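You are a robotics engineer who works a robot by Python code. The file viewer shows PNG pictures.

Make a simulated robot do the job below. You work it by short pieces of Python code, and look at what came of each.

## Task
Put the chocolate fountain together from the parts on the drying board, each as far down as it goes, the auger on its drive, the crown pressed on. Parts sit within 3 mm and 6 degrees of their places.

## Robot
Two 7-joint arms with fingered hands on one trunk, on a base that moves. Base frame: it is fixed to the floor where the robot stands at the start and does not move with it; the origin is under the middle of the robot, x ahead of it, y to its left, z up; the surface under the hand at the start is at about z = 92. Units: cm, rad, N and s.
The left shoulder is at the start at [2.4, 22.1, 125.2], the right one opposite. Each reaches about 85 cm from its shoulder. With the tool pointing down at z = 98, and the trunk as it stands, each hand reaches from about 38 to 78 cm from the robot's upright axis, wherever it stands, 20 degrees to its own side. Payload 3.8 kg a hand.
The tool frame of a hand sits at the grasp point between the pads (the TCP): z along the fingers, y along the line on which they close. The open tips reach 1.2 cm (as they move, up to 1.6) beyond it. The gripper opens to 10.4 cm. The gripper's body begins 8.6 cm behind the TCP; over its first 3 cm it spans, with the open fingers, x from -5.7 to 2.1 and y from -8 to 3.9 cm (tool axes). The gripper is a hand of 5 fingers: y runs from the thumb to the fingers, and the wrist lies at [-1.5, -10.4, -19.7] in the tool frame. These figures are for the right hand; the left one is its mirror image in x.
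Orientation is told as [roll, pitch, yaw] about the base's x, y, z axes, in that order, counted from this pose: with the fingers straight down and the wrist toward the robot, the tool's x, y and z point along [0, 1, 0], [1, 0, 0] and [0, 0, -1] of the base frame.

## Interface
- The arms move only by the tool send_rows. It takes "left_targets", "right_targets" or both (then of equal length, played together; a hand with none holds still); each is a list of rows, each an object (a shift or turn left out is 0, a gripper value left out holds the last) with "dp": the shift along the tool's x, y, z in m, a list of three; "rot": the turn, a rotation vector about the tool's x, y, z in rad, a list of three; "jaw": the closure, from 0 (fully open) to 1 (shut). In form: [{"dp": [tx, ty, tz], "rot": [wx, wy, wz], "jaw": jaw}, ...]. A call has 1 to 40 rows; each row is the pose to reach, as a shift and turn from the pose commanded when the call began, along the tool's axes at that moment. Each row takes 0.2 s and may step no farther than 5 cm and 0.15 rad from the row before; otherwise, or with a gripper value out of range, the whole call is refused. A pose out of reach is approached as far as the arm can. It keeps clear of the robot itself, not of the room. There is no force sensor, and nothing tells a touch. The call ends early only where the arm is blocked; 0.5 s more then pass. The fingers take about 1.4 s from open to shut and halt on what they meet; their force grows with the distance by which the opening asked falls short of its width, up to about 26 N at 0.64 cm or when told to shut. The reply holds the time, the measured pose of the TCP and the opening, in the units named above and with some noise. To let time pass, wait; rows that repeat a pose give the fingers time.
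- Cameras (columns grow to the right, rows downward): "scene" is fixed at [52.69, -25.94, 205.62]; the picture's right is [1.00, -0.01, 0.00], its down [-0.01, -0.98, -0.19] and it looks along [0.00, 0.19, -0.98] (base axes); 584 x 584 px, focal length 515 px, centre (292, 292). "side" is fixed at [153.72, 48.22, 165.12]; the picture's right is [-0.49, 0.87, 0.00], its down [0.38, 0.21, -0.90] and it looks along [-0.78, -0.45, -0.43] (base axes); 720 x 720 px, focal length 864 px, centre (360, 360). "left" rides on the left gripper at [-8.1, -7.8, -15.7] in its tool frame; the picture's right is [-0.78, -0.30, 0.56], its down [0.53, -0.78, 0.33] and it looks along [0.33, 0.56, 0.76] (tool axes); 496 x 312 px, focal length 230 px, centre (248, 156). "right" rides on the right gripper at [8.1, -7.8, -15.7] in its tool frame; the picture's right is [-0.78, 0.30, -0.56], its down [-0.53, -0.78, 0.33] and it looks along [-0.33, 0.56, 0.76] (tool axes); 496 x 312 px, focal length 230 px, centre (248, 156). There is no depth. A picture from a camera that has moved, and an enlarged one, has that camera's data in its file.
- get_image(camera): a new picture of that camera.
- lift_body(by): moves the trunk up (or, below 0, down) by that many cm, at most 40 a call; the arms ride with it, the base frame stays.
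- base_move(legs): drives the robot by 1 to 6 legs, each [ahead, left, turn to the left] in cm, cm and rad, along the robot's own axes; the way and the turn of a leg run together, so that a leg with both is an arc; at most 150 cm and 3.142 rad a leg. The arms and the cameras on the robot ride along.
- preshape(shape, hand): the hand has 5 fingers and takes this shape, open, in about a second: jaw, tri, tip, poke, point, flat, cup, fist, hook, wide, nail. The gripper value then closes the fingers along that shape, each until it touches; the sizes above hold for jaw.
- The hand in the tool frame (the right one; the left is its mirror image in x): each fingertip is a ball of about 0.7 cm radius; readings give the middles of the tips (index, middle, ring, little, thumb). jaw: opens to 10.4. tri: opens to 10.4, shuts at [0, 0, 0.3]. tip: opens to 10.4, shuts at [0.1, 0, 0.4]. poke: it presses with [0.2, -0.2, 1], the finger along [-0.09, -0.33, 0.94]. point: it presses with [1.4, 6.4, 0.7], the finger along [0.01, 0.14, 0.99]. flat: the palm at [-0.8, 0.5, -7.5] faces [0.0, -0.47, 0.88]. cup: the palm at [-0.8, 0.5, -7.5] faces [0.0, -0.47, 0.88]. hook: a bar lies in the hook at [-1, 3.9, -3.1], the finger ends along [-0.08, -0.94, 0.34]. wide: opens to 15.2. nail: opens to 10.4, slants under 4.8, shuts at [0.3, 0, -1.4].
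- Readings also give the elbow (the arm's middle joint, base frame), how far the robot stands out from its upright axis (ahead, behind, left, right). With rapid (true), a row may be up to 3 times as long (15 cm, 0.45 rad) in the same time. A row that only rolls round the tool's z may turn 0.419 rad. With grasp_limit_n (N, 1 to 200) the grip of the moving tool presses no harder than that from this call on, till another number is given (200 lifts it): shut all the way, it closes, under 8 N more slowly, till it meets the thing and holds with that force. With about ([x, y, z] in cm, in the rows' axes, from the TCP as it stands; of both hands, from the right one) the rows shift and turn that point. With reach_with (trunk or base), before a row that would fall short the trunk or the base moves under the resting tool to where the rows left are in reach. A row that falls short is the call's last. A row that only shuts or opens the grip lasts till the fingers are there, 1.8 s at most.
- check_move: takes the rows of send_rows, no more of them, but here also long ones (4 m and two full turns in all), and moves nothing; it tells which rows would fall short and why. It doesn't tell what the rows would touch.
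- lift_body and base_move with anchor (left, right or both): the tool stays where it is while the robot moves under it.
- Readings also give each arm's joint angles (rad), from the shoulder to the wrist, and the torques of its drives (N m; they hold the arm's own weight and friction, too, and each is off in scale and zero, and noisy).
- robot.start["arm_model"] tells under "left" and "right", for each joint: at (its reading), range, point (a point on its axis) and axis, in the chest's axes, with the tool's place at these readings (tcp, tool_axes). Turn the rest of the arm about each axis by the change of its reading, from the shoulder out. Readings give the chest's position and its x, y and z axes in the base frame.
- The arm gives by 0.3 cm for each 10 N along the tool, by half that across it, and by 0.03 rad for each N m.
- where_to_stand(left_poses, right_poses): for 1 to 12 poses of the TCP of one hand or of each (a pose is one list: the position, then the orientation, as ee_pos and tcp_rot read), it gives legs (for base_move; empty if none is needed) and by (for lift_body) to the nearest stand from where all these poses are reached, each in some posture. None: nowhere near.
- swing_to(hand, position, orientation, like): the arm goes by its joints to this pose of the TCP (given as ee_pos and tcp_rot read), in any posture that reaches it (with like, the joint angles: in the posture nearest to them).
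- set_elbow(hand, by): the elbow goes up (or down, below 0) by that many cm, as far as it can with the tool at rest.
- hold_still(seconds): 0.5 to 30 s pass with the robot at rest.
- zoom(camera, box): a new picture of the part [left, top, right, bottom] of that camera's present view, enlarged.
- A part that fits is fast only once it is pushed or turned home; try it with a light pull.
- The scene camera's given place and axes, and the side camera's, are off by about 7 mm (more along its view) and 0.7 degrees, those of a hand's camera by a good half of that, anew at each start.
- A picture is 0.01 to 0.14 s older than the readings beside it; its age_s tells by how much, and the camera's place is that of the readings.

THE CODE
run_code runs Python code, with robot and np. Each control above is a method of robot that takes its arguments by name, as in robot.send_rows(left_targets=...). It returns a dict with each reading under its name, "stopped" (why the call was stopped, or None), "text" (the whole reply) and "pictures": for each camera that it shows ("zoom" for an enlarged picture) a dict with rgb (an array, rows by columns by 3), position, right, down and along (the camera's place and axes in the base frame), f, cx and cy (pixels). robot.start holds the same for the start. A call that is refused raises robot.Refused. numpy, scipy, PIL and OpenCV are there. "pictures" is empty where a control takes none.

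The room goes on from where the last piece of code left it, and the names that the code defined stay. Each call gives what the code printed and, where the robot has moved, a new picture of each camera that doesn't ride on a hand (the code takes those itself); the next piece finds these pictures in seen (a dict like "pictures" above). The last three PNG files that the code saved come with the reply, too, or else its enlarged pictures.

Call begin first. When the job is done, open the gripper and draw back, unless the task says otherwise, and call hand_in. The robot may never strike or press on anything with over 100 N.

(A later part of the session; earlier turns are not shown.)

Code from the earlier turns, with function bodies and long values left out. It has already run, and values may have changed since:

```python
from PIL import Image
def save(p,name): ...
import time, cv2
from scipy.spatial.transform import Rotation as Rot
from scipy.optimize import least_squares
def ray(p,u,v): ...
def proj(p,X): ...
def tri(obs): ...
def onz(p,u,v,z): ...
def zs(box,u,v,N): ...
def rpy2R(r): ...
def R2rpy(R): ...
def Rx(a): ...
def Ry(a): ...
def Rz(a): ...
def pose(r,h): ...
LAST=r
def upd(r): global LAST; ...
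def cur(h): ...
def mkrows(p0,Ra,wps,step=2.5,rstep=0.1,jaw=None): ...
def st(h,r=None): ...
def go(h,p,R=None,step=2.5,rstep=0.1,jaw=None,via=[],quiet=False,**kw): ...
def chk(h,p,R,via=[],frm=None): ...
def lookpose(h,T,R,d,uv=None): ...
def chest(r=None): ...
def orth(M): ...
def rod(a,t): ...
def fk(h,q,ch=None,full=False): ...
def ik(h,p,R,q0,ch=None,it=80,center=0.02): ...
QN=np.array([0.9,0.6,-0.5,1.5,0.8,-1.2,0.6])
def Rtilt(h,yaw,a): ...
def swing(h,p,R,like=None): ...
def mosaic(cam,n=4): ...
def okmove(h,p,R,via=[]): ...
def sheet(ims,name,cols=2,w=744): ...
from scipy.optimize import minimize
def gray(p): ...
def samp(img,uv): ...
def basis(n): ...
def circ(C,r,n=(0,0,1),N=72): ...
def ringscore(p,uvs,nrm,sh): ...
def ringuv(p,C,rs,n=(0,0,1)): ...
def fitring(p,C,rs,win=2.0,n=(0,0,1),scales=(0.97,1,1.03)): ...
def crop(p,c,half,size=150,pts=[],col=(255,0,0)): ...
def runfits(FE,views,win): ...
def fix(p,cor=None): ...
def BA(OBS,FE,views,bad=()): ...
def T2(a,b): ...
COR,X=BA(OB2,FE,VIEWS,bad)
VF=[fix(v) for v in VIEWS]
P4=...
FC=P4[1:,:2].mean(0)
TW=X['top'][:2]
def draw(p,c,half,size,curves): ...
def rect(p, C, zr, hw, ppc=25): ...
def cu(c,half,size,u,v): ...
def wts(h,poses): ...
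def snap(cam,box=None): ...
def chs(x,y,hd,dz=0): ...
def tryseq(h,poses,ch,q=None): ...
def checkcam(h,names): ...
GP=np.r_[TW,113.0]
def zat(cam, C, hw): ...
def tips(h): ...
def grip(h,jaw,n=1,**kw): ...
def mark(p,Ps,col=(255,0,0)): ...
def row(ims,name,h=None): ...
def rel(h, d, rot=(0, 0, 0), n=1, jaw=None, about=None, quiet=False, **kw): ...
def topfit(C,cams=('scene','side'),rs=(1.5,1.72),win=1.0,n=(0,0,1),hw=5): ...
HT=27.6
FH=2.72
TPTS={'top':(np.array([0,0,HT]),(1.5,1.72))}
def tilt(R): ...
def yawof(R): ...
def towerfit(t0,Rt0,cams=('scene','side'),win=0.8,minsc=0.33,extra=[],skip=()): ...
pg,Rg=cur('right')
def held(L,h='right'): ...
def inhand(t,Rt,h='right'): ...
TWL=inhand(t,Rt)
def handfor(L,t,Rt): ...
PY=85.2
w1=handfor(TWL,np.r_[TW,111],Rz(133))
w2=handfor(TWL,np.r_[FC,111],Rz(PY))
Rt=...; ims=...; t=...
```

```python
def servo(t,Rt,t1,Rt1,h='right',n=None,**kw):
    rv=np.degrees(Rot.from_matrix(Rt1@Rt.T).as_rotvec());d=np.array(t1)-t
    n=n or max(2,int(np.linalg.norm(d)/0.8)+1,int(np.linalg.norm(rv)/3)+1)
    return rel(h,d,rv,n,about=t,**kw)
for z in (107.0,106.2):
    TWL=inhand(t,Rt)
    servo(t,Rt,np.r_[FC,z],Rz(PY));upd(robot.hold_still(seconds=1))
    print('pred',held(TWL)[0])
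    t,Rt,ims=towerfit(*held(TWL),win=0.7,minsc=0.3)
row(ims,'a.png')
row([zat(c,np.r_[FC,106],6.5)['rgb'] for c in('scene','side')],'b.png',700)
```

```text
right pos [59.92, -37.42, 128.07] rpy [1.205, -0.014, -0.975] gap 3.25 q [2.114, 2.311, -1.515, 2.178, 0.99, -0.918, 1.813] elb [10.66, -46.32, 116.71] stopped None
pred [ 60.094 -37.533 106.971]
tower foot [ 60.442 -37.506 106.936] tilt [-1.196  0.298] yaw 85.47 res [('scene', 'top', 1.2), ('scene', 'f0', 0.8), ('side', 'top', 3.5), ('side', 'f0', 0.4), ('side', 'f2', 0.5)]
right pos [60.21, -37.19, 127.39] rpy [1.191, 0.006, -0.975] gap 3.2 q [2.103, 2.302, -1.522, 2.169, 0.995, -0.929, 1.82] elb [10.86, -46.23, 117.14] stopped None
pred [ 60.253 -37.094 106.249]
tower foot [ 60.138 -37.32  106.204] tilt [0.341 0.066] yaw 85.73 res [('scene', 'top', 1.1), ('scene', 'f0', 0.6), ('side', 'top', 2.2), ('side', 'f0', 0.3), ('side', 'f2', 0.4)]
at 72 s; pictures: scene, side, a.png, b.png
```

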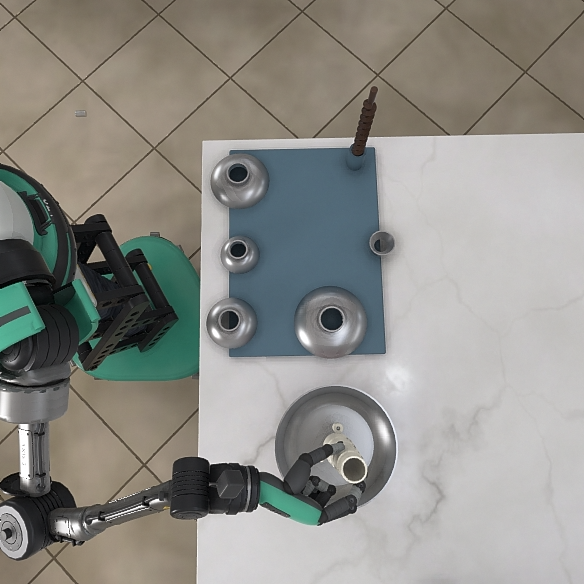

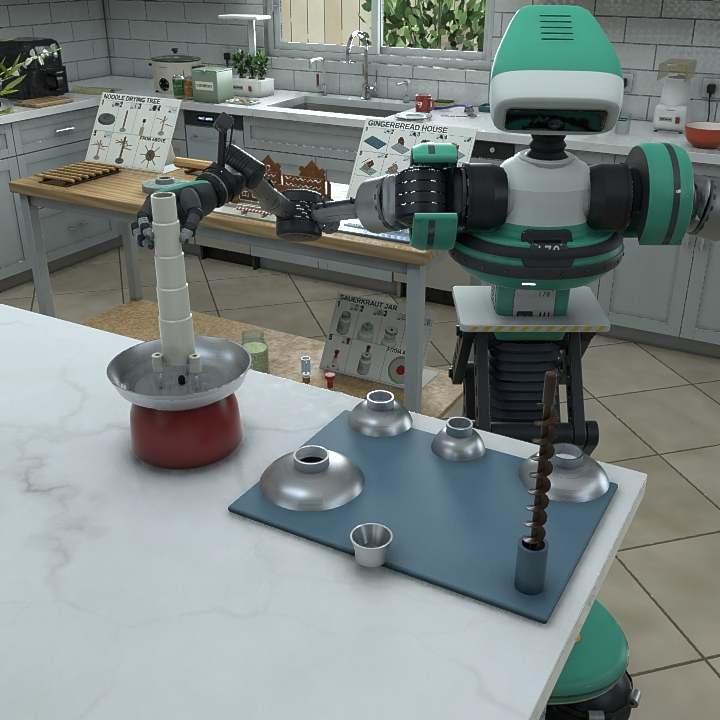

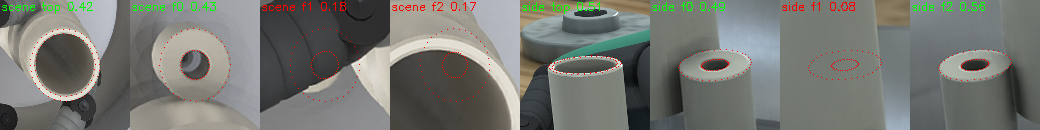

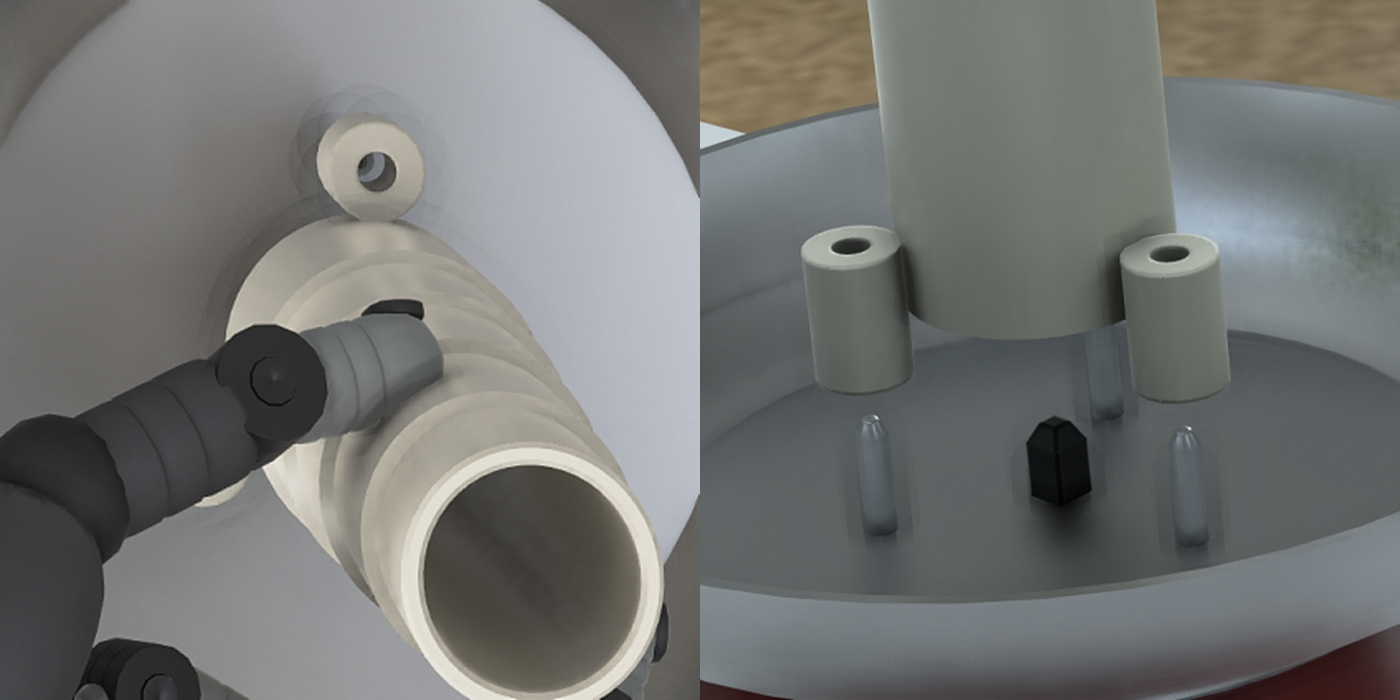

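```python
for dz in (0.6,0.6):
    TWL=inhand(t,Rt)
    d=np.r_[0.6*(FC-t[:2]),-dz];rel('right',d,n=2);upd(robot.hold_still(seconds=0.7))
    print('pred',held(TWL)[0])
    t,Rt,ims=towerfit(*held(TWL),win=0.6,minsc=0.3)
    if np.linalg.norm(t[:2]-FC)>0.2: break
row([zat(c,np.r_[FC,106],6.5)['rgb'] for c in('scene','side')],'b.png',600)
```

```text
right pos [59.98, -37.24, 126.67] rpy [1.188, 0.005, -0.978] gap 3.2 q [2.1, 2.316, -1.534, 2.178, 0.986, -0.915, 1.824] elb [10.35, -46.34, 117.07] stopped None
pred [ 59.92  -37.382 105.494]
tower foot [ 60.064 -37.326 105.613] tilt [0.236 0.005] yaw 85.93 res [('scene', 'top', 1.3), ('scene', 'f0', 0.7), ('side', 'top', 2.5), ('side', 'f0', 0.4), ('side', 'f2', 0.5)]
right pos [60.0, -37.31, 126.09] rpy [1.189, 0.006, -0.977] gap 3.2 q [2.098, 2.328, -1.55, 2.182, 0.977, -0.897, 1.826] elb [10.28, -46.29, 117.04] stopped None
pred [ 60.044 -37.396 105.023]
tower foot [ 60.029 -37.399 104.992] tilt [0.264 0.019] yaw 85.78 res [('scene', 'top', 1.1), ('scene', 'f0', 1.0), ('side', 'top', 2.3), ('side', 'f0', 0.5), ('side', 'f2', 0.4)]
at 75 s; pictures: scene, side, b.png
```

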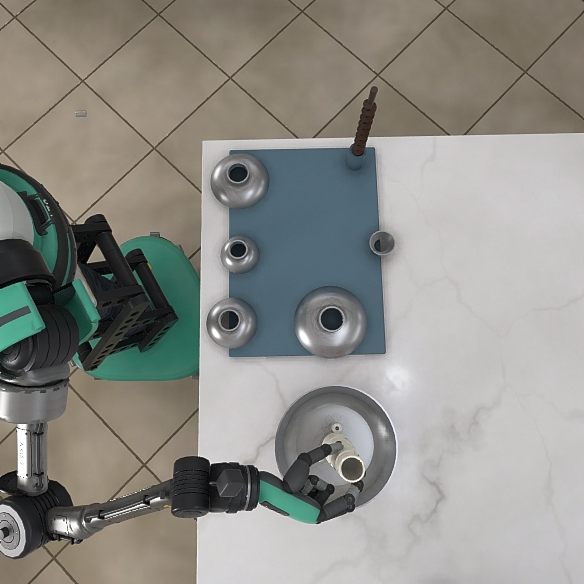

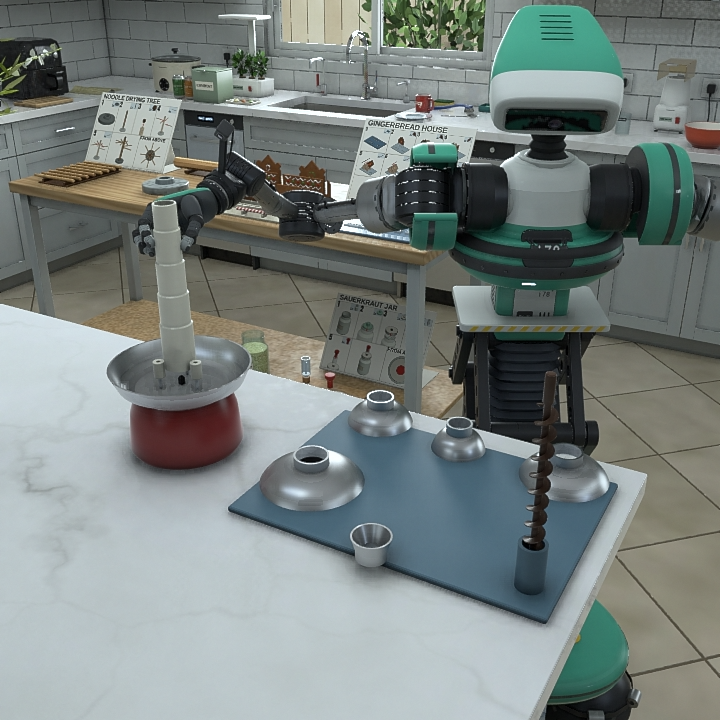

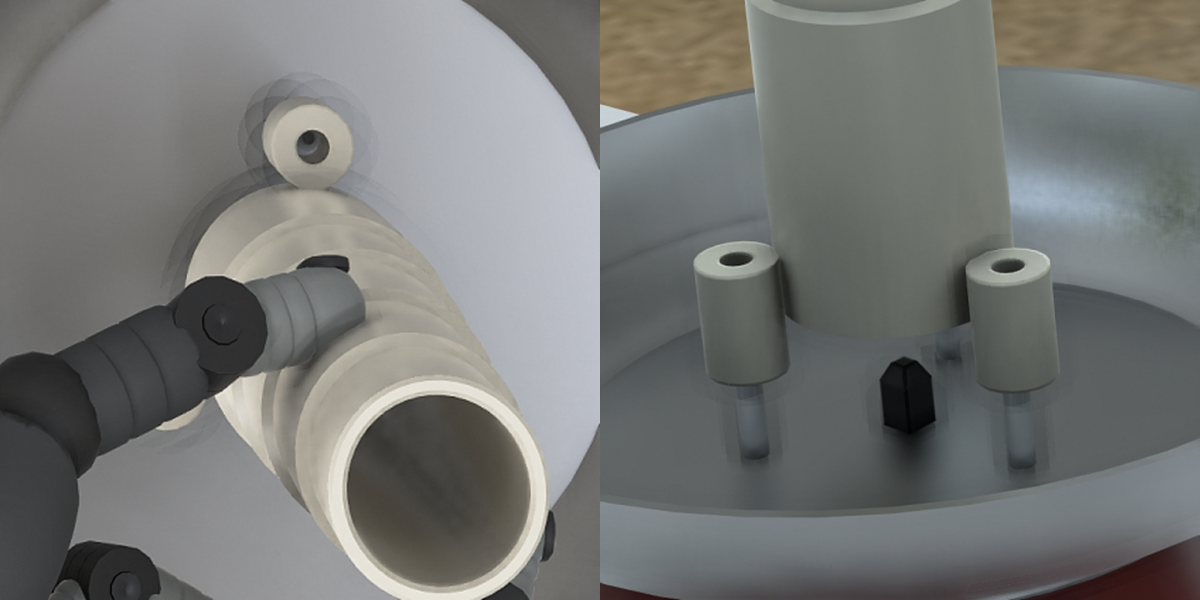

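```python
p=zat('side',np.r_[FC,106],6.5)
for dz in (0.9,0.9,0.5):
    TWL=inhand(t,Rt)
    rel('right',[0,0,-dz],n=3);upd(robot.hold_still(seconds=0.5))
    print('pred',held(TWL)[0],LAST['right_joint torques'])
    t,Rt,ims=towerfit(*held(TWL),win=0.6,minsc=0.3)
    if held(TWL)[0][2]<t[2]-0.3: break
row([zat(c,np.r_[FC,105],6.5)['rgb'] for c in('scene','side')],'b.png',600)
```

```text
right pos [60.06, -37.25, 125.19] rpy [1.19, 0.009, -0.975] gap 3.2 q [2.096, 2.344, -1.576, 2.189, 0.958, -0.873, 1.833] elb [9.73, -45.98, 116.86] stopped None
pred [ 60.03  -37.367 104.072] [0.91, -5.93, 7.56, 1.76, -0.51, 1.42, 0.14]
tower foot [ 60.097 -37.38  104.055] tilt [ 0.112 -0.021] yaw 86.01 res [('scene', 'top', 1.3), ('scene', 'f0', 0.8), ('side', 'top', 2.9), ('side', 'f0', 0.4), ('side', 'f2', 0.5)]
right pos [60.03, -37.48, 124.29] rpy [1.19, 0.007, -0.977] gap 3.2 q [2.094, 2.358, -1.6, 2.192, 0.939, -0.85, 1.838] elb [9.28, -46.04, 116.35] stopped None
pred [ 60.151 -37.553 103.185] [0.47, -5.98, 7.42, 1.5, -0.43, 1.43, 0.21]
tower foot [ 60.055 -37.347 103.174] tilt [ 0.268 -0.301] yaw 85.27 res [('scene', 'top', 1.1), ('scene', 'f0', 0.7), ('side', 'top', 2.1), ('side', 'f0', 0.4), ('side', 'f2', 0.4)]
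right pos [60.01, -37.38, 123.99] rpy [1.189, 0.004, -0.977] gap 3.2 q [2.093, 2.367, -1.611, 2.197, 0.93, -0.838, 1.841] elb [9.32, -46.01, 116.54] stopped None
pred [ 60.053 -37.272 102.854] [-0.96, -4.88, 5.0, 1.46, -0.22, 0.46, -0.04]
tower foot [ 60.059 -37.342 102.916] tilt [ 0.097 -0.022] yaw 85.07 res [('scene', 'top', 1.2), ('scene', 'f0', 0.9), ('side', 'top', 2.5), ('side', 'f0', 0.4), ('side', 'f2', 0.4)]
at 79 s; pictures: scene, side, b.png
```

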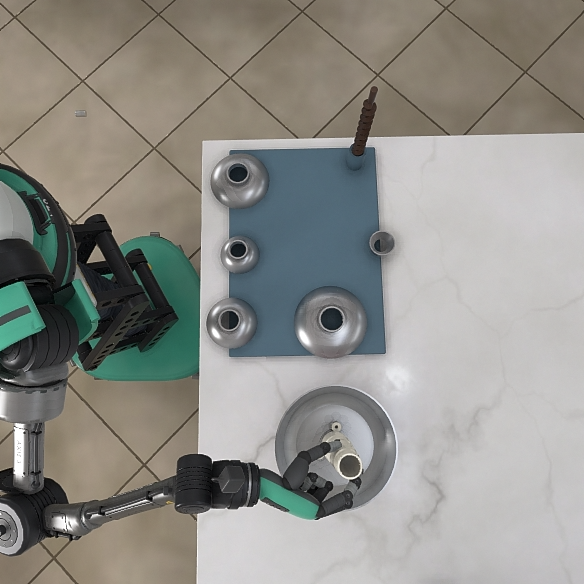

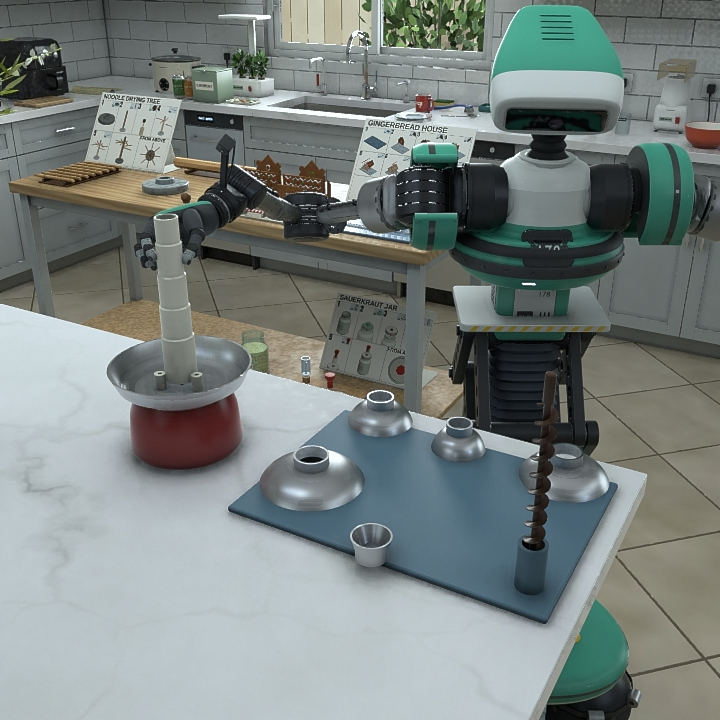

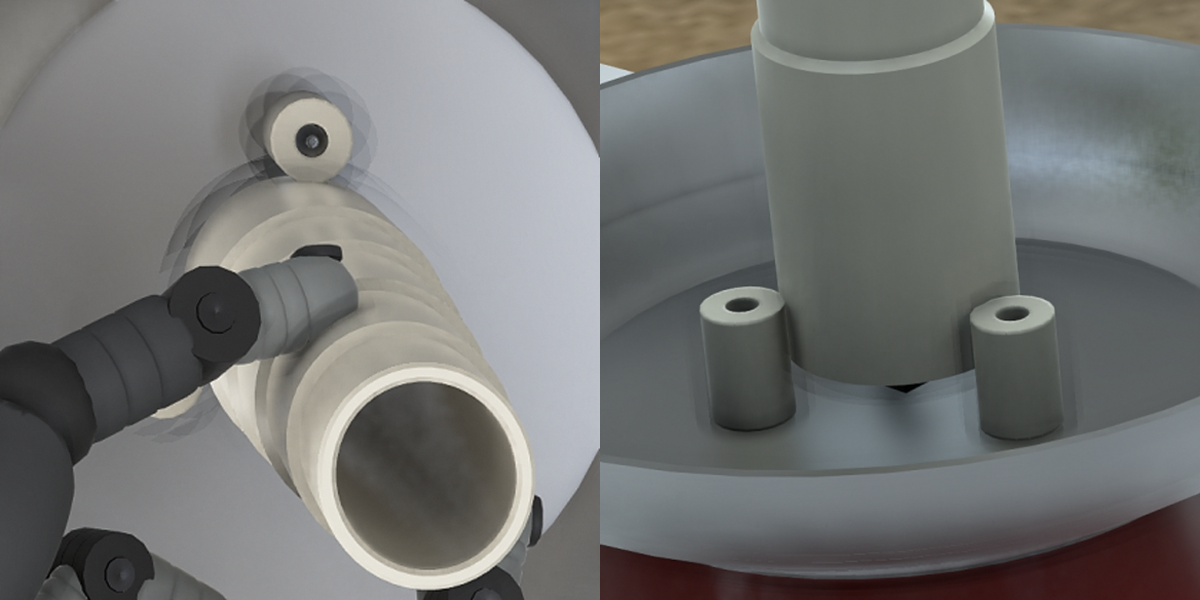

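```python
TWL=inhand(t,Rt)
rel('right',[0,0,-0.35],n=2);upd(robot.hold_still(seconds=0.5));print(LAST['right_joint torques'])
t,Rt,ims=towerfit(t,Rt,win=0.6,minsc=0.3)
rel('right',[0,0,0.45],n=2)
grip('right',0.6,2);grip('right',0.15,2)
p,R=cur('right');ap=R[:,2].copy();ap[2]=0;ap/=np.linalg.norm(ap)
rel('right',-8*ap+[0,0,1],n=6)
t,Rt,ims=towerfit(t,Rt,win=0.6,minsc=0.3)
Image.fromarray(np.hstack([rect(VF[13],P4[3],(101,107),2,70),rect(zat('side',np.r_[FC,105],6.5),P4[3],(101,107),2,70),rect(VF[13],P4[1],(101,107),2,70),rect(zat('side',np.r_[FC,105],6.5),P4[1],(101,107),2,70)])).save('a.png')
```

```text
right pos [59.94, -37.35, 123.9] rpy [1.193, 0.0, -0.976] gap 3.19 q [2.093, 2.37, -1.616, 2.199, 0.923, -0.829, 1.845] elb [9.14, -45.98, 116.34] stopped None
[-2.7, -3.6, 2.68, 1.46, 0.0, -0.64, -0.12]
tower foot [ 60.058 -37.344 102.913] tilt [0.066 0.074] yaw 85.13 res [('scene', 'top', 1.1), ('scene', 'f0', 0.6), ('side', 'top', 2.2), ('side', 'f0', 0.3), ('side', 'f2', 0.4)]
right pos [59.9, -37.35, 124.0] rpy [1.186, 0.007, -0.979] gap 3.17 q [2.089, 2.363, -1.606, 2.196, 0.935, -0.841, 1.841] elb [9.53, -45.88, 116.4] stopped None
gap 4.15 tips [[0.87, 2.76, 0.45], [-0.89, 2.8, 0.39], [-2.43, -0.73, -5.8], [-3.71, -0.93, -6.45], [0.03, -2.84, 0.32]] None
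gap 8.93 tips [[0.86, 5.1, 0.34], [-0.77, 5.14, 0.34], [-2.46, -0.7, -5.47], [-3.58, -0.97, -6.09], [-0.05, -5.3, 0.32]] None
right pos [53.81, -41.58, 124.8] rpy [1.191, 0.007, -0.976] gap 8.93 q [2.433, 2.559, -1.553, 2.241, 1.11, -1.089, 1.45] elb [7.9, -41.78, 108.61] stopped None
tower foot [ 60.078 -37.379 102.918] tilt [0.059 0.064] yaw 85.56 res [('scene', 'top', 1.2), ('scene', 'f0', 0.7), ('scene', 'f1', 0.2), ('side', 'top', 2.4), ('side', 'f0', 0.4), ('side', 'f2', 0.6)]
at 86 s; pictures: scene, side, a.png
```

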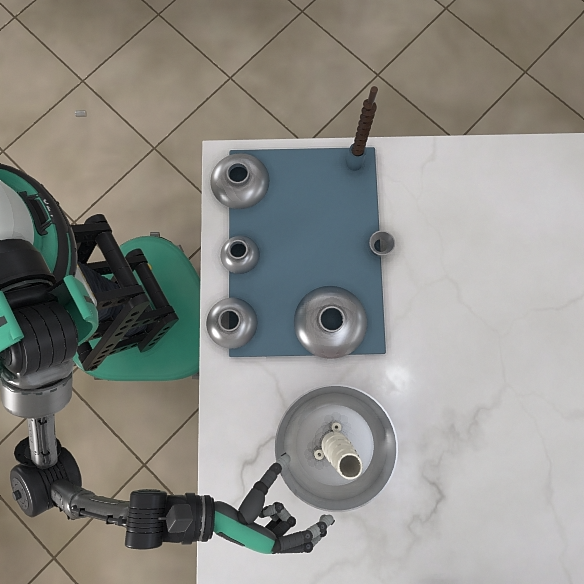

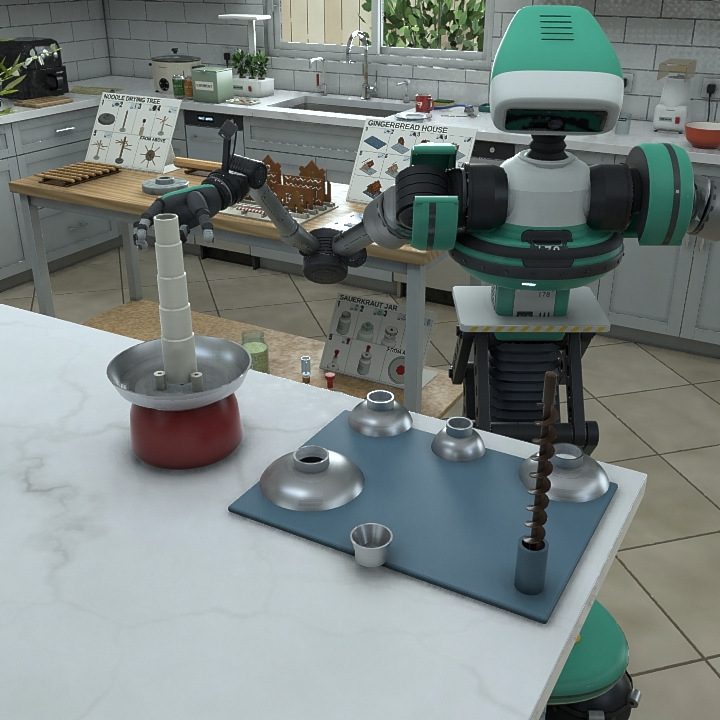

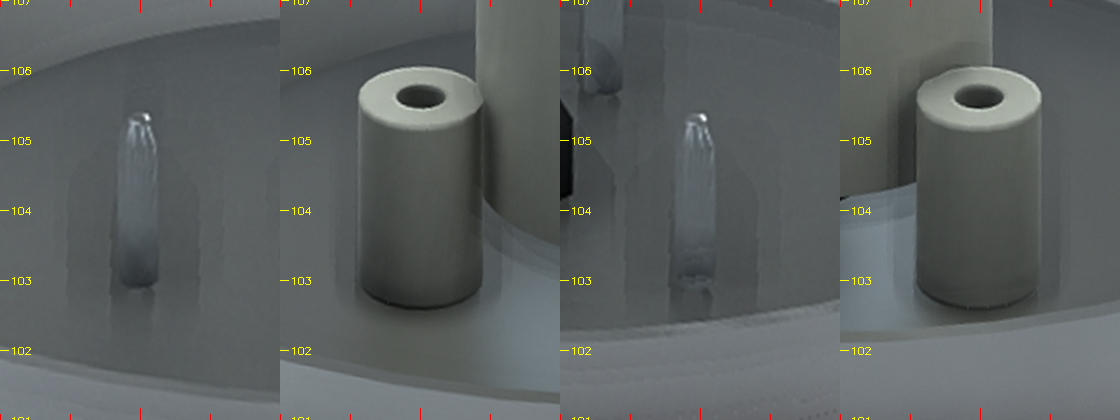

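```python
TOP=t+Rt@np.array([0,0,HT]);print(TOP)
print('vase',onz(VF[9],(1222-744)*1984/744,(530-468)*1984/744,92))
r=upd(robot.base_move(legs=[[0,0,-0.504],[-5,0,0]]));print(r['robot x, y, heading']);st('right');st('left')
def plan(h,poses,ch=None,q=None):
    q=np.array(LAST[h+'_joint angles']) if q is None else q
    for p,R in poses:
        q,e,er,mg=ik(h,np.array(p,float),R,q,ch,50);P=fk(h,q,ch,True)[2]
        print('  ',np.round(p,1),'e %.1f mg %.2f'%(e,mg),'q',np.round(q,2),'elbow',np.round(P[3]),'wrist',np.round(P[5]),np.round(P[6]))
for yaw in (-35,-50):
    print(yaw);R=Rtilt('right',yaw,52)
    plan('right',[(X['t1']+[0,0,-.5],R),(X['t1']+[0,0,40],R),(np.r_[FC,137],R),(np.r_[FC,112.6],R)],q=QN)
```

```text
[ 60.106 -37.348 130.518]
vase [ 78.747 -76.457  92.   ]
[-4.69, -0.49, 0.009]
right pos [22.35, -62.1, 124.79] rpy [1.19, 0.007, -1.469] gap 8.93 q [2.431, 2.56, -1.552, 2.243, 1.11, -1.087, 1.452] elb [-18.1, -40.79, 108.5] stopped None
left pos [34.49, 36.34, 124.04] rpy [-0.4, -0.197, -0.489] gap 10.38 q [0.223, 1.321, 0.449, 1.782, 2.014, -1.489, -0.093] elb [0.27, 50.99, 119.6] stopped None
-35
   [ 60.7 -12.7  97.2] e 0.0 mg 0.79 q [ 0.52  0.38 -0.42  1.56  0.28 -0.82  1.42] elbow [ 12. -32. 102.] wrist [ 43. -20. 108.] [ 47. -19. 105.]
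   [ 60.7 -12.7 137.7] e 0.0 mg 0.54 q [ 1.5   0.46 -0.6   1.42  0.73 -1.47  1.48] elbow [ 25. -33. 124.] wrist [ 43. -20. 149.] [ 47. -19. 146.]
   [ 60.  -37.4 137. ] e 0.0 mg 0.68 q [ 1.52  0.86 -0.54  1.17  1.14 -1.33  1.01] elbow [ 18. -43. 125.] wrist [ 42. -45. 148.] [ 47. -44. 145.]
   [ 60.  -37.4 112.6] e 0.0 mg 1.05 q [ 0.8   1.07 -0.47  1.47  1.22 -0.8   1.06] elbow [ 10. -47. 116.] wrist [ 42. -45. 124.] [ 47. -44. 121.]
-50
   [ 60.7 -12.7  97.2] e 0.0 mg 0.67 q [ 0.49  0.27 -0.44  1.6  -0.12 -0.98  1.75] elbow [ 12. -29. 100.] wrist [ 41. -15. 108.] [ 46. -16. 105.]
   [ 60.7 -12.7 137.7] e 0.0 mg 0.36 q [ 1.47  0.32 -0.56  1.46  0.4  -1.65  1.65] elbow [ 26. -30. 123.] wrist [ 41. -15. 149.] [ 46. -16. 146.]
   [ 60.  -37.4 137. ] e 0.0 mg 0.60 q [ 1.43  0.83 -0.47  1.35  0.83 -1.41  1.32] elbow [ 19. -42. 124.] wrist [ 41. -40. 148.] [ 45. -40. 145.]
   [ 60.  -37.4 112.6] e 0.0 mg 0.88 q [ 0.7   1.02 -0.39  1.64  0.75 -0.92  1.55] elbow [ 10. -46. 114.] wrist [ 41. -40. 124.] [ 45. -40. 121.]
at 89 s; pictures: scene, side
```

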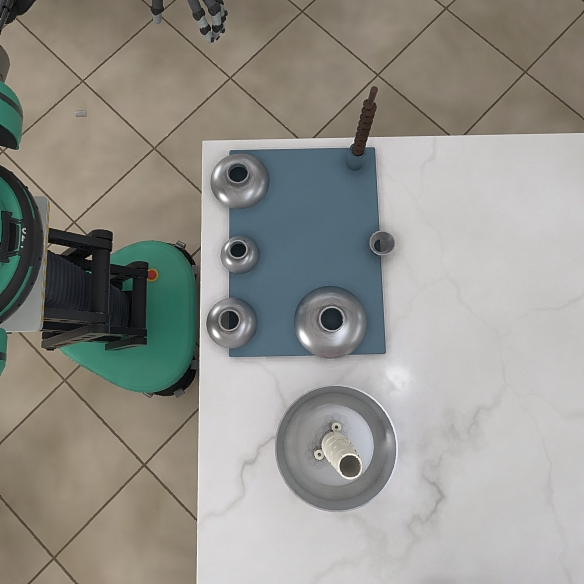

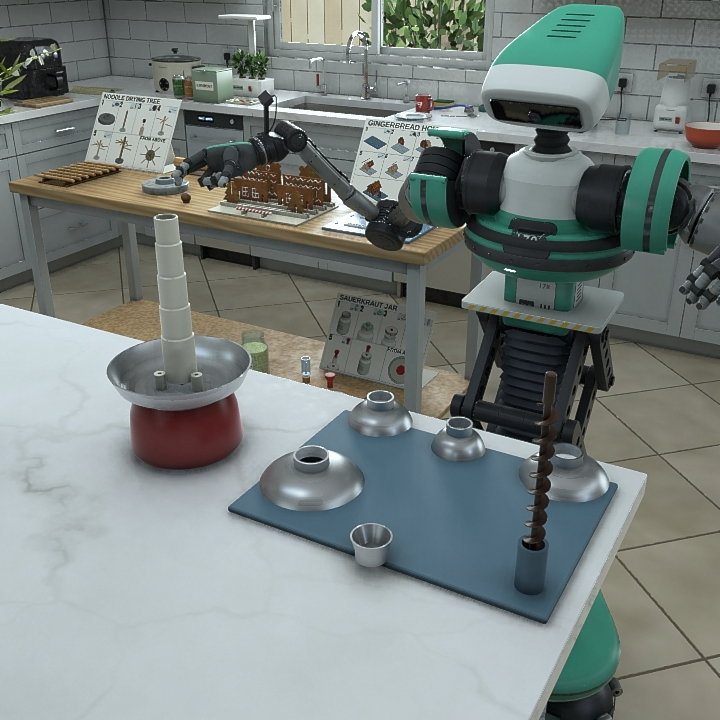

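```python
RT=Rtilt('right',-52,52)
upd(robot.preshape(shape='tip',hand='right'))
v1=(np.array([44,-45,122.]),Rtilt('right',-60,58));v2=(np.array([50,-18,116.]),RT);p=X['t1']+[0,0,9]
if okmove('right',p,RT,via=[v1,v2]):
    go('right',*v1,step=3);go('right',p,RT,via=[v2],jaw=0.25)
    upd(robot.hold_still(seconds=0.5));print(LAST['right_fingertips'])
    m=checkcam('right',['t1','crown']);Image.fromarray(m['rgb']).resize((744,468)).save('a.png')
```

```text
right pos [43.94, -44.98, 121.8] rpy [1.013, 0.004, -1.046] gap 9.59 q [2.395, 1.92, -2.004, 2.149, 0.981, -0.955, 1.775] elb [-6.4, -50.57, 118.55] stopped None
  err [-0.06  0.02 -0.2 ] 0.0042
right pos [60.88, -12.79, 106.84] rpy [0.906, -0.006, -0.906] gap 7.84 q [1.819, 0.728, -1.979, 1.744, 0.522, -1.012, 2.74] elb [21.68, -39.33, 127.06] stopped None
  err [ 0.215 -0.125  0.184] 0.0064
[[-0.01, 4.6, 0.39], [-0.92, -0.41, -4.74], [-2.46, -0.7, -5.47], [-3.55, -0.86, -6.16], [0.02, -4.72, 0.28]]
t1 0.24 err world [-0.152  0.021 -0.144]
crown 0.41 err world [-0.172 -0.054 -0.142]
at 98 s; pictures: scene, side, a.png
```

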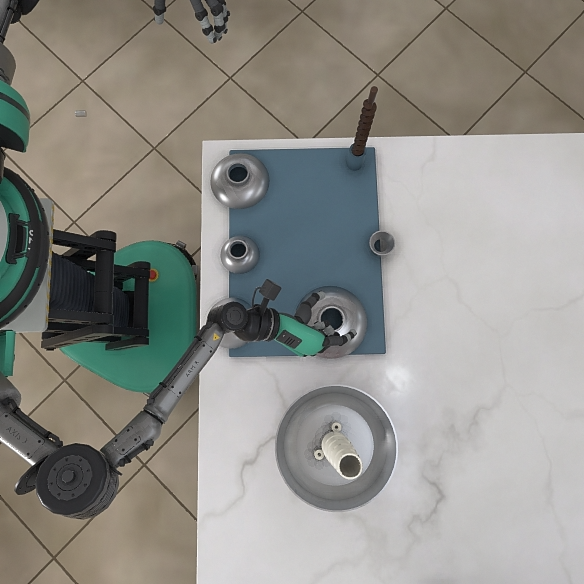

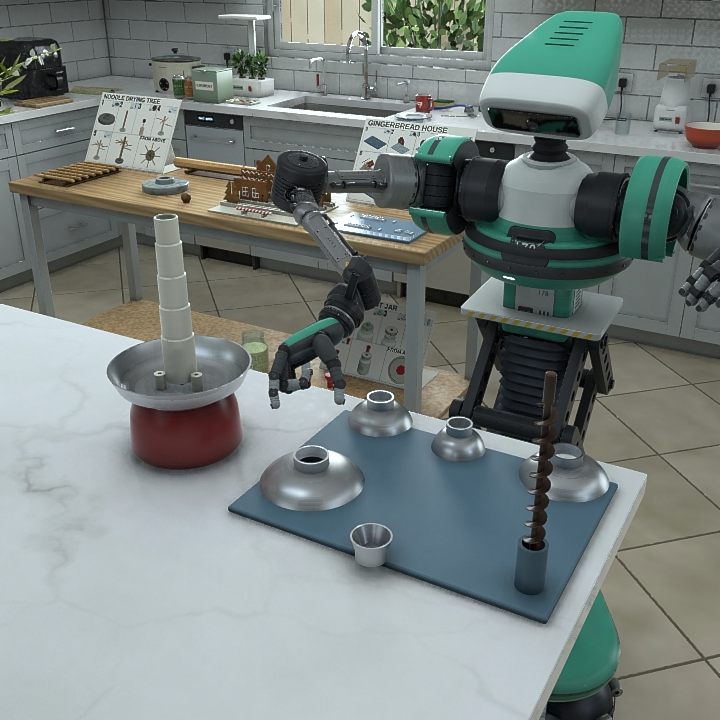

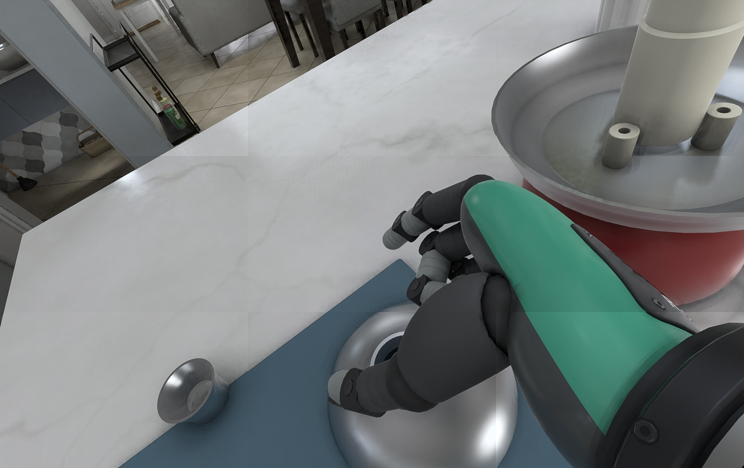

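```python
upd(robot.set_elbow(hand='right',by=-12));st('right')
def pinchpose(C,R,zc): return np.r_[C[:2],zc]-R@np.array([0,0,0.35])
def circles(p,cs,col=(255,0,0),im=None):
    im=np.array(p['rgb']).copy() if im is None else im
    for C,r in cs:
        u=proj(p,C);rr=r*p['f']/((np.array(C)-p['position'])@p['along'])
        if np.all(np.abs(u)<3000): cv2.circle(im,(int((u[0]-.5)*16),int((u[1]-.5)*16)),int(rr*16),col,1,cv2.LINE_AA,4)
    return im
def showtips(h,C,hw=6,cams=None,idx=(0,4),name='a.png',H=480):
    T=tips(h);row([circles(zat(c,C,hw),[(T[i],0.7) for i in idx]) for c in (cams or ('scene','side',h))],name,H)
p=pinchpose(X['t1'],RT,97.0)
go('right',p+[0,0,2],RT,step=1.5);go('right',p+[0,0,0.2],RT,step=0.6)
grip('right',0.38,2)
T=tips('right');print(T[[0,4]],T[[0,4]].mean(0)-X['t1']);showtips('right',X['t1'])
```

```text
right pos [60.89, -12.83, 106.82] rpy [0.903, -0.006, -0.909] gap 7.84 q [1.227, 0.747, -1.244, 1.742, 0.33, -1.176, 2.335] elb [20.08, -39.64, 115.47] stopped None
right pos [60.33, -12.82, 99.2] rpy [0.909, 0.0, -0.912] gap 7.84 q [1.084, 0.724, -1.271, 1.686, 0.166, -1.08, 2.438] elb [18.88, -39.34, 112.31] stopped None
  err [-0.117  0.015 -0.015] 0.0047
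right pos [60.62, -12.84, 97.42] rpy [0.909, 0.002, -0.912] gap 7.84 q [1.077, 0.717, -1.299, 1.656, 0.14, -1.051, 2.471] elb [18.65, -38.88, 111.95] stopped None
  err [ 0.173 -0.005  0.005] 0.0051
gap 6.54 tips [[0.05, 3.95, 0.4], [-0.92, -0.41, -4.74], [-2.46, -0.7, -5.47], [-3.55, -0.86, -6.16], [-0.03, -3.91, 0.31]] None
[[ 63.302 -15.771  97.196]
 [ 58.395  -9.629  97.204]] [ 0.184 -0.035 -0.457]
at 103 s; pictures: scene, side, a.png
```

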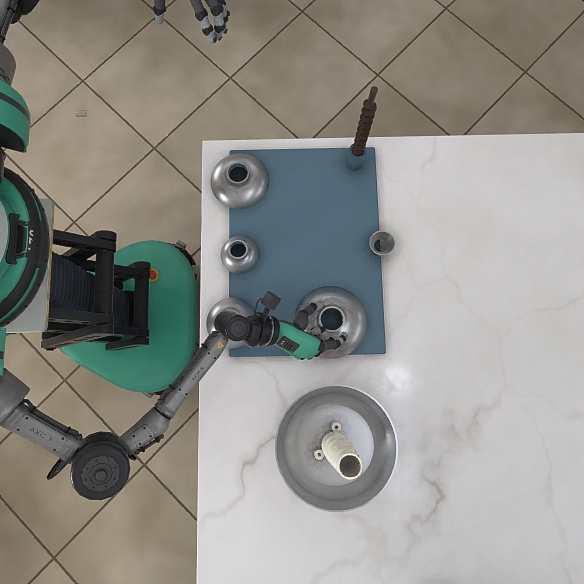

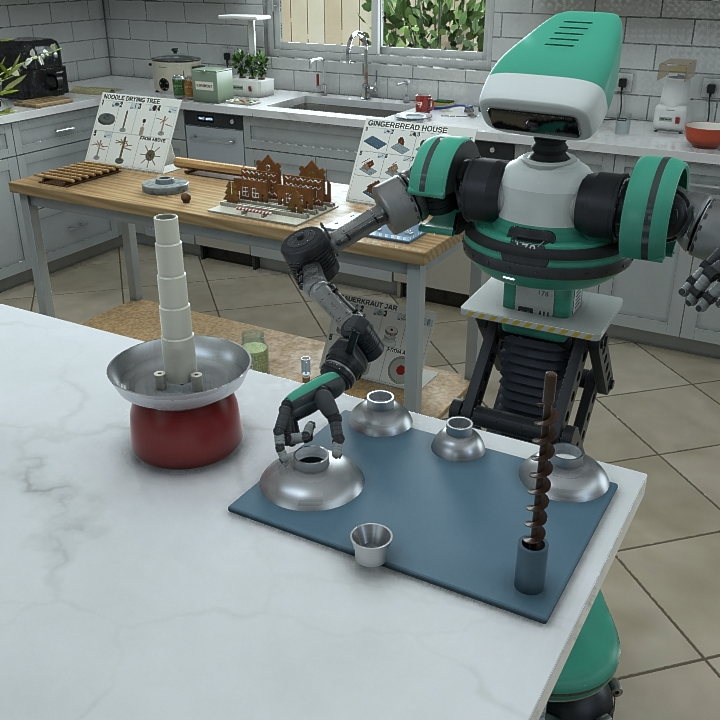

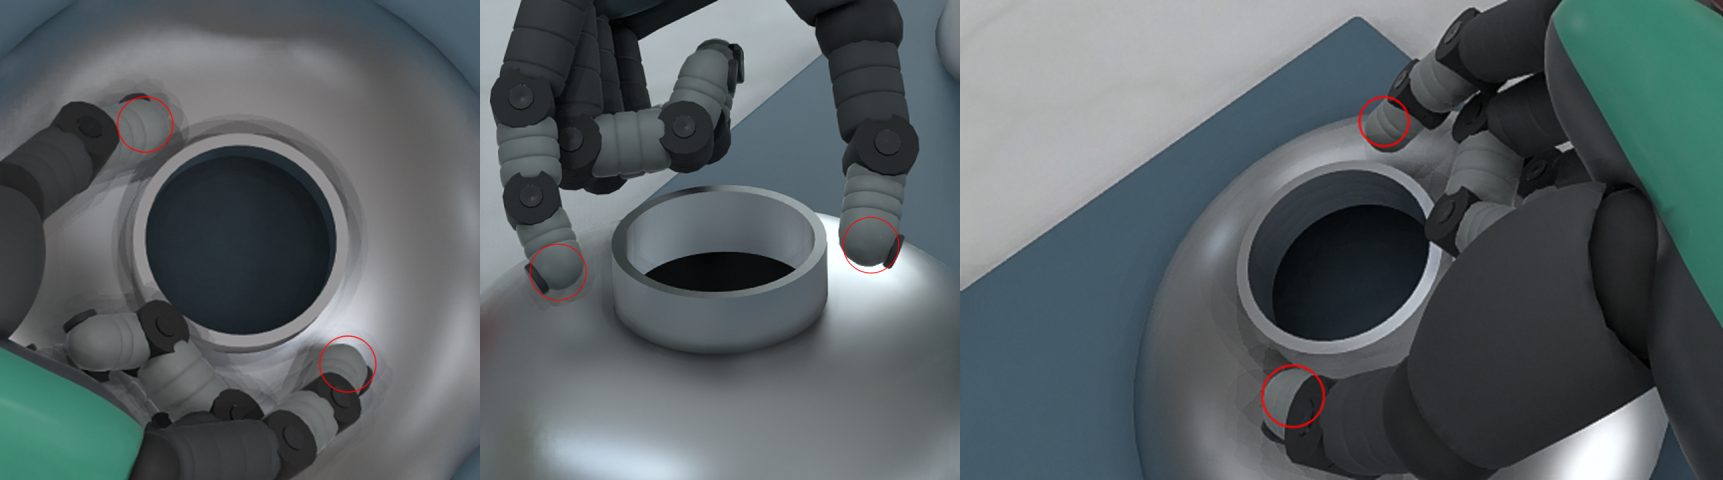

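```python
rel('right',[-0.03,0.0,-0.4],n=2)
T=tips('right');print(T[[0,4]].mean(0)-X['t1'])
grip('right',0.44,2);grip('right',1.0,3,grasp_limit_n=20)
TL=inhand(X['t1'],np.eye(3))
showtips('right',X['t1'],name='a.png',H=400)
rel('right',[0,0,3],n=5);upd(robot.hold_still(seconds=1));print(LAST['right_fingertips'],LAST['right_finger_gap'])
showtips('right',held(TL)[0]-[0,0,1],hw=9,name='b.png',H=400)
```

```text
right pos [60.43, -12.89, 97.04] rpy [0.909, 0.0, -0.912] gap 6.56 q [1.068, 0.716, -1.3, 1.653, 0.127, -1.047, 2.477] elb [18.51, -38.94, 111.53] stopped None
[ 0.004 -0.066 -0.827]
gap 5.89 tips [[-0.05, 3.55, 0.38], [-0.88, -0.38, -4.83], [-2.46, -0.7, -5.47], [-3.55, -0.86, -6.16], [0.09, -3.78, 0.28]] None
gap 4.27 tips [[-0.12, 2.92, 0.49], [-0.9, -0.38, -5.54], [-2.48, -0.7, -6.36], [-3.61, -0.81, -6.81], [0.06, -3.15, 0.3]] None
right pos [60.56, -12.82, 100.06] rpy [0.91, 0.001, -0.9] gap 4.29 q [1.1, 0.735, -1.265, 1.698, 0.19, -1.084, 2.419] elb [19.05, -39.46, 112.71] stopped None
[[-0.12, 2.92, 0.49], [-0.97, -0.33, -5.76], [-2.5, -0.48, -6.46], [-3.71, -0.58, -7.02], [0.06, -3.15, 0.3]] 4.29
at 109 s; pictures: scene, side, a.png, b.png
```

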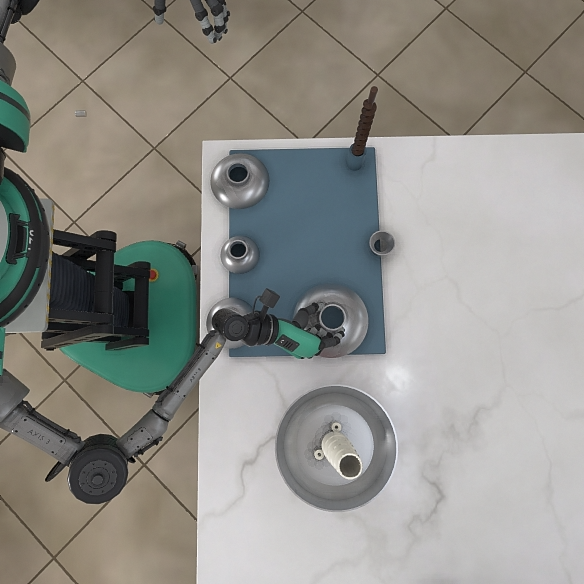

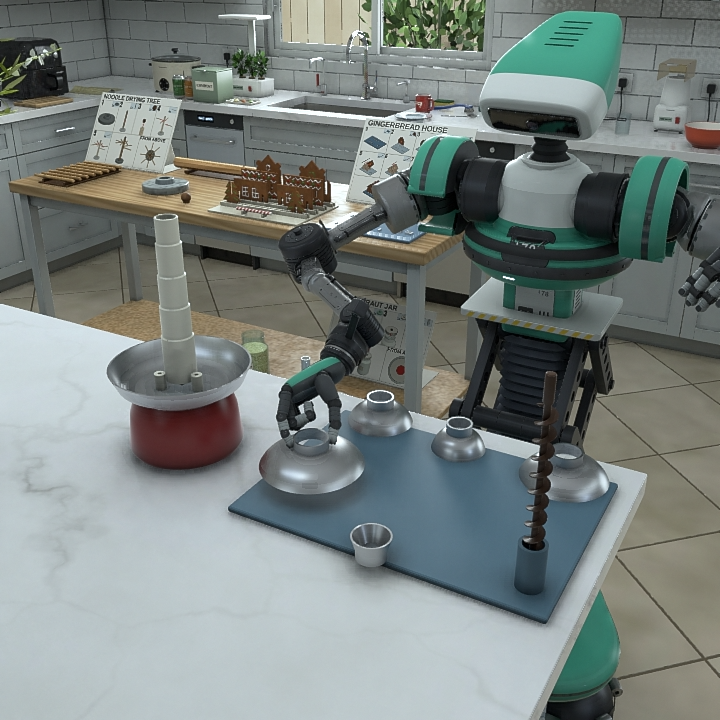

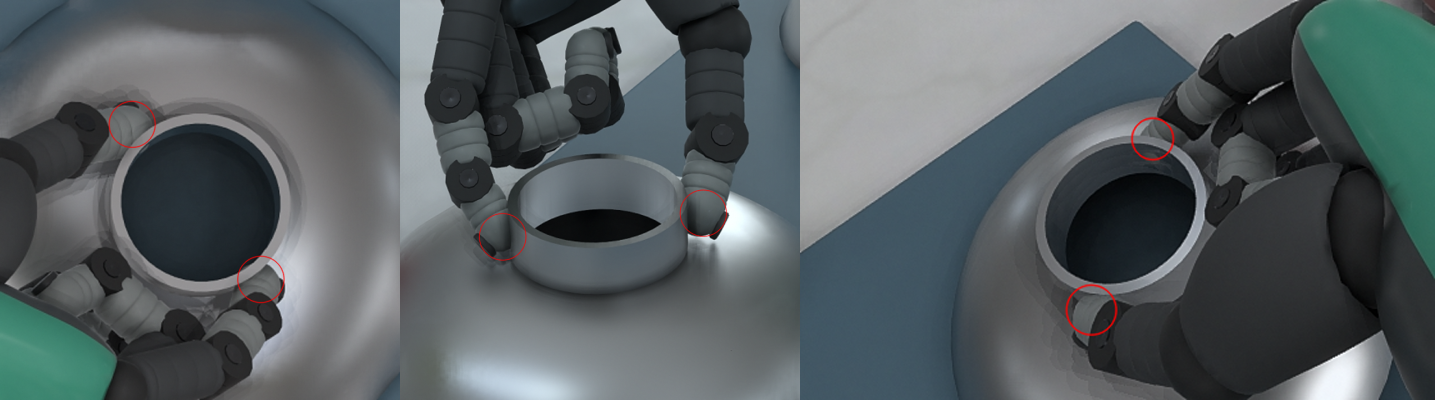

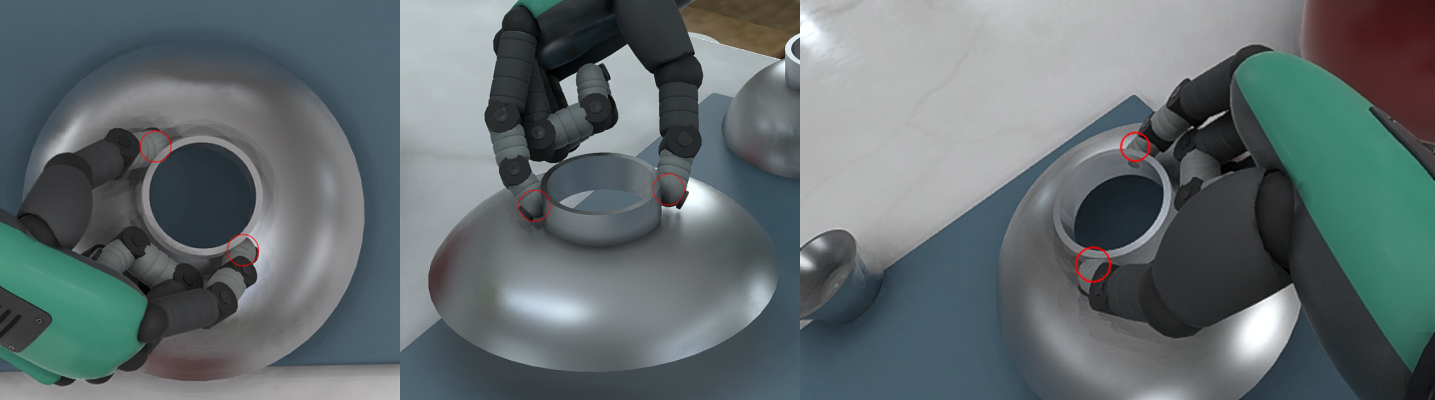

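```python
def edgescore(p,P,w=0.8,mask=None):
    u=proj(p,P);t=np.roll(u,-1,0)-np.roll(u,1,0);t/=np.linalg.norm(t,axis=1)[:,None]+1e-9;n=np.c_[t[:,1],-t[:,0]]
    g=gray(p);H,W=g.shape
    s=np.sqrt(np.abs(samp(g,u+n*w)-samp(g,u-n*w))+0.002);ok=(u[:,0]>2)&(u[:,0]<W-2)&(u[:,1]>2)&(u[:,1]<H-2)
    s=np.where(ok,s,0.1)
    return s[mask].mean() if mask is not None else s.mean()
def nearmask(p,C,n,r,thr=-0.05,N=120):
    P=circ(C,r,n,N);d=p['position']-C;d/=np.linalg.norm(d)
    return ((P-C)/r)@d>thr*1 if abs(d@n)<0.85 else np.ones(N,bool)
DOME={}
for nme,r0 in [('t1',8),('t2',6.8),('t3',5.6),('t4',4.4)]:
    best=(0,)
    for r in np.arange(r0-0.25,r0+0.25,0.02):
        for hb in np.arange(4.5,5.3,0.03):
            C=X[nme]-[0,0,hb];s=sum(edgescore(VF[k],circ(C,r,N=120),mask=nearmask(VF[k],C,np.array([0,0,1.]),r)) for k in(12,13))
            if s>best[0]: best=(s,r,hb)
    print(nme,best);DOME[nme]=best[1:]
RING={'t1':(2.39,2.70),'t2':(2.19,2.50),'t3':(1.99,2.30),'t4':(1.79,2.10),'crown':(2.54,2.79)}
def tierfit(name,C0,n0=(0,0,1),cams=('scene','side'),win=0.8,out='a.png',H=450):
    rs=RING[name];rb,hb=DOME[name];n0=np.array(n0,float)
    pics=[zat(c,C0-n0*2,rb+1.5) for c in cams]
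    obs=[]
    for p in pics:
        o=fitring(p,C0,rs,win,n0,scales=(1,));obs.append((p,*o['uv']))
    C1,e=tri(obs)
    if e.max()>0.15: print('ring rays differ',e)
    masks=[nearmask(p,C1-n0*hb,n0,rb) for p in pics]
    def par(x):
        n=n0+np.r_[x[3:5]*0.15,0];return C1+x[:3],n/np.linalg.norm(n)
    def f(x,w):
        C,n=par(x);s=0
        for p,m in zip(pics,masks):
            s+=0.5*sum(edgescore(p,circ(C,r,n,120),w) for r in rs)+edgescore(p,circ(C-n*hb,rb,n,120),w,m)
        return -s
    g=[np.array([0,0,0,a,b]) for a in np.arange(-0.9,0.91,0.06) for b in np.arange(-0.9,0.91,0.06)]
    x=min(g,key=lambda x:f(x,2.0))
    for w,sz in((1.5,0.08),(0.8,0.04)):
        o=minimize(f,x,args=(w,),method='Nelder-Mead',options=dict(initial_simplex=np.vstack([x,x+np.eye(5)*sz]),xatol=0.002,fatol=1e-5));x=o.x
    C,n=par(x);print(name,'collar top',C,'tilt',np.degrees(n[:2]),'score',round(-o.fun,2))
    if out: row([mark2(p,np.vstack([circ(C,rs[0],n,36),circ(C,rs[1],n,36),circ(C-n*hb,rb,n,120)[m][::2]])) for p,m in zip(pics,masks)],out,H)
    return C,n
def mark2(p,P):
    im=np.array(p['rgb']).copy()
    for u in proj(p,P):
        x,y=int(u[0]),int(u[1])
        if 0<=x<im.shape[1] and 0<=y<im.shape[0]: im[max(y-1,0):y+1,max(x-1,0):x+1]=(255,0,0)
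    return im
C,n=tierfit('t1',held(TL)[0]);print(held(TL)[0])
```

```text
t1 (np.float32(0.642272), np.float64(7.969999999999995), np.float64(4.590000000000001))
t2 (np.float32(0.62042564), np.float64(6.789999999999995), np.float64(4.5600000000000005))
t3 (np.float32(0.6541457), np.float64(5.5899999999999945), np.float64(4.590000000000001))
t4 (np.float32(0.62681246), np.float64(4.389999999999995), np.float64(4.590000000000001))
t1 collar top [ 60.63  -12.68  100.626] tilt [0.979 0.009] score 1.85
[ 60.595 -12.773 100.715]
at 109 s; pictures: a.png
```

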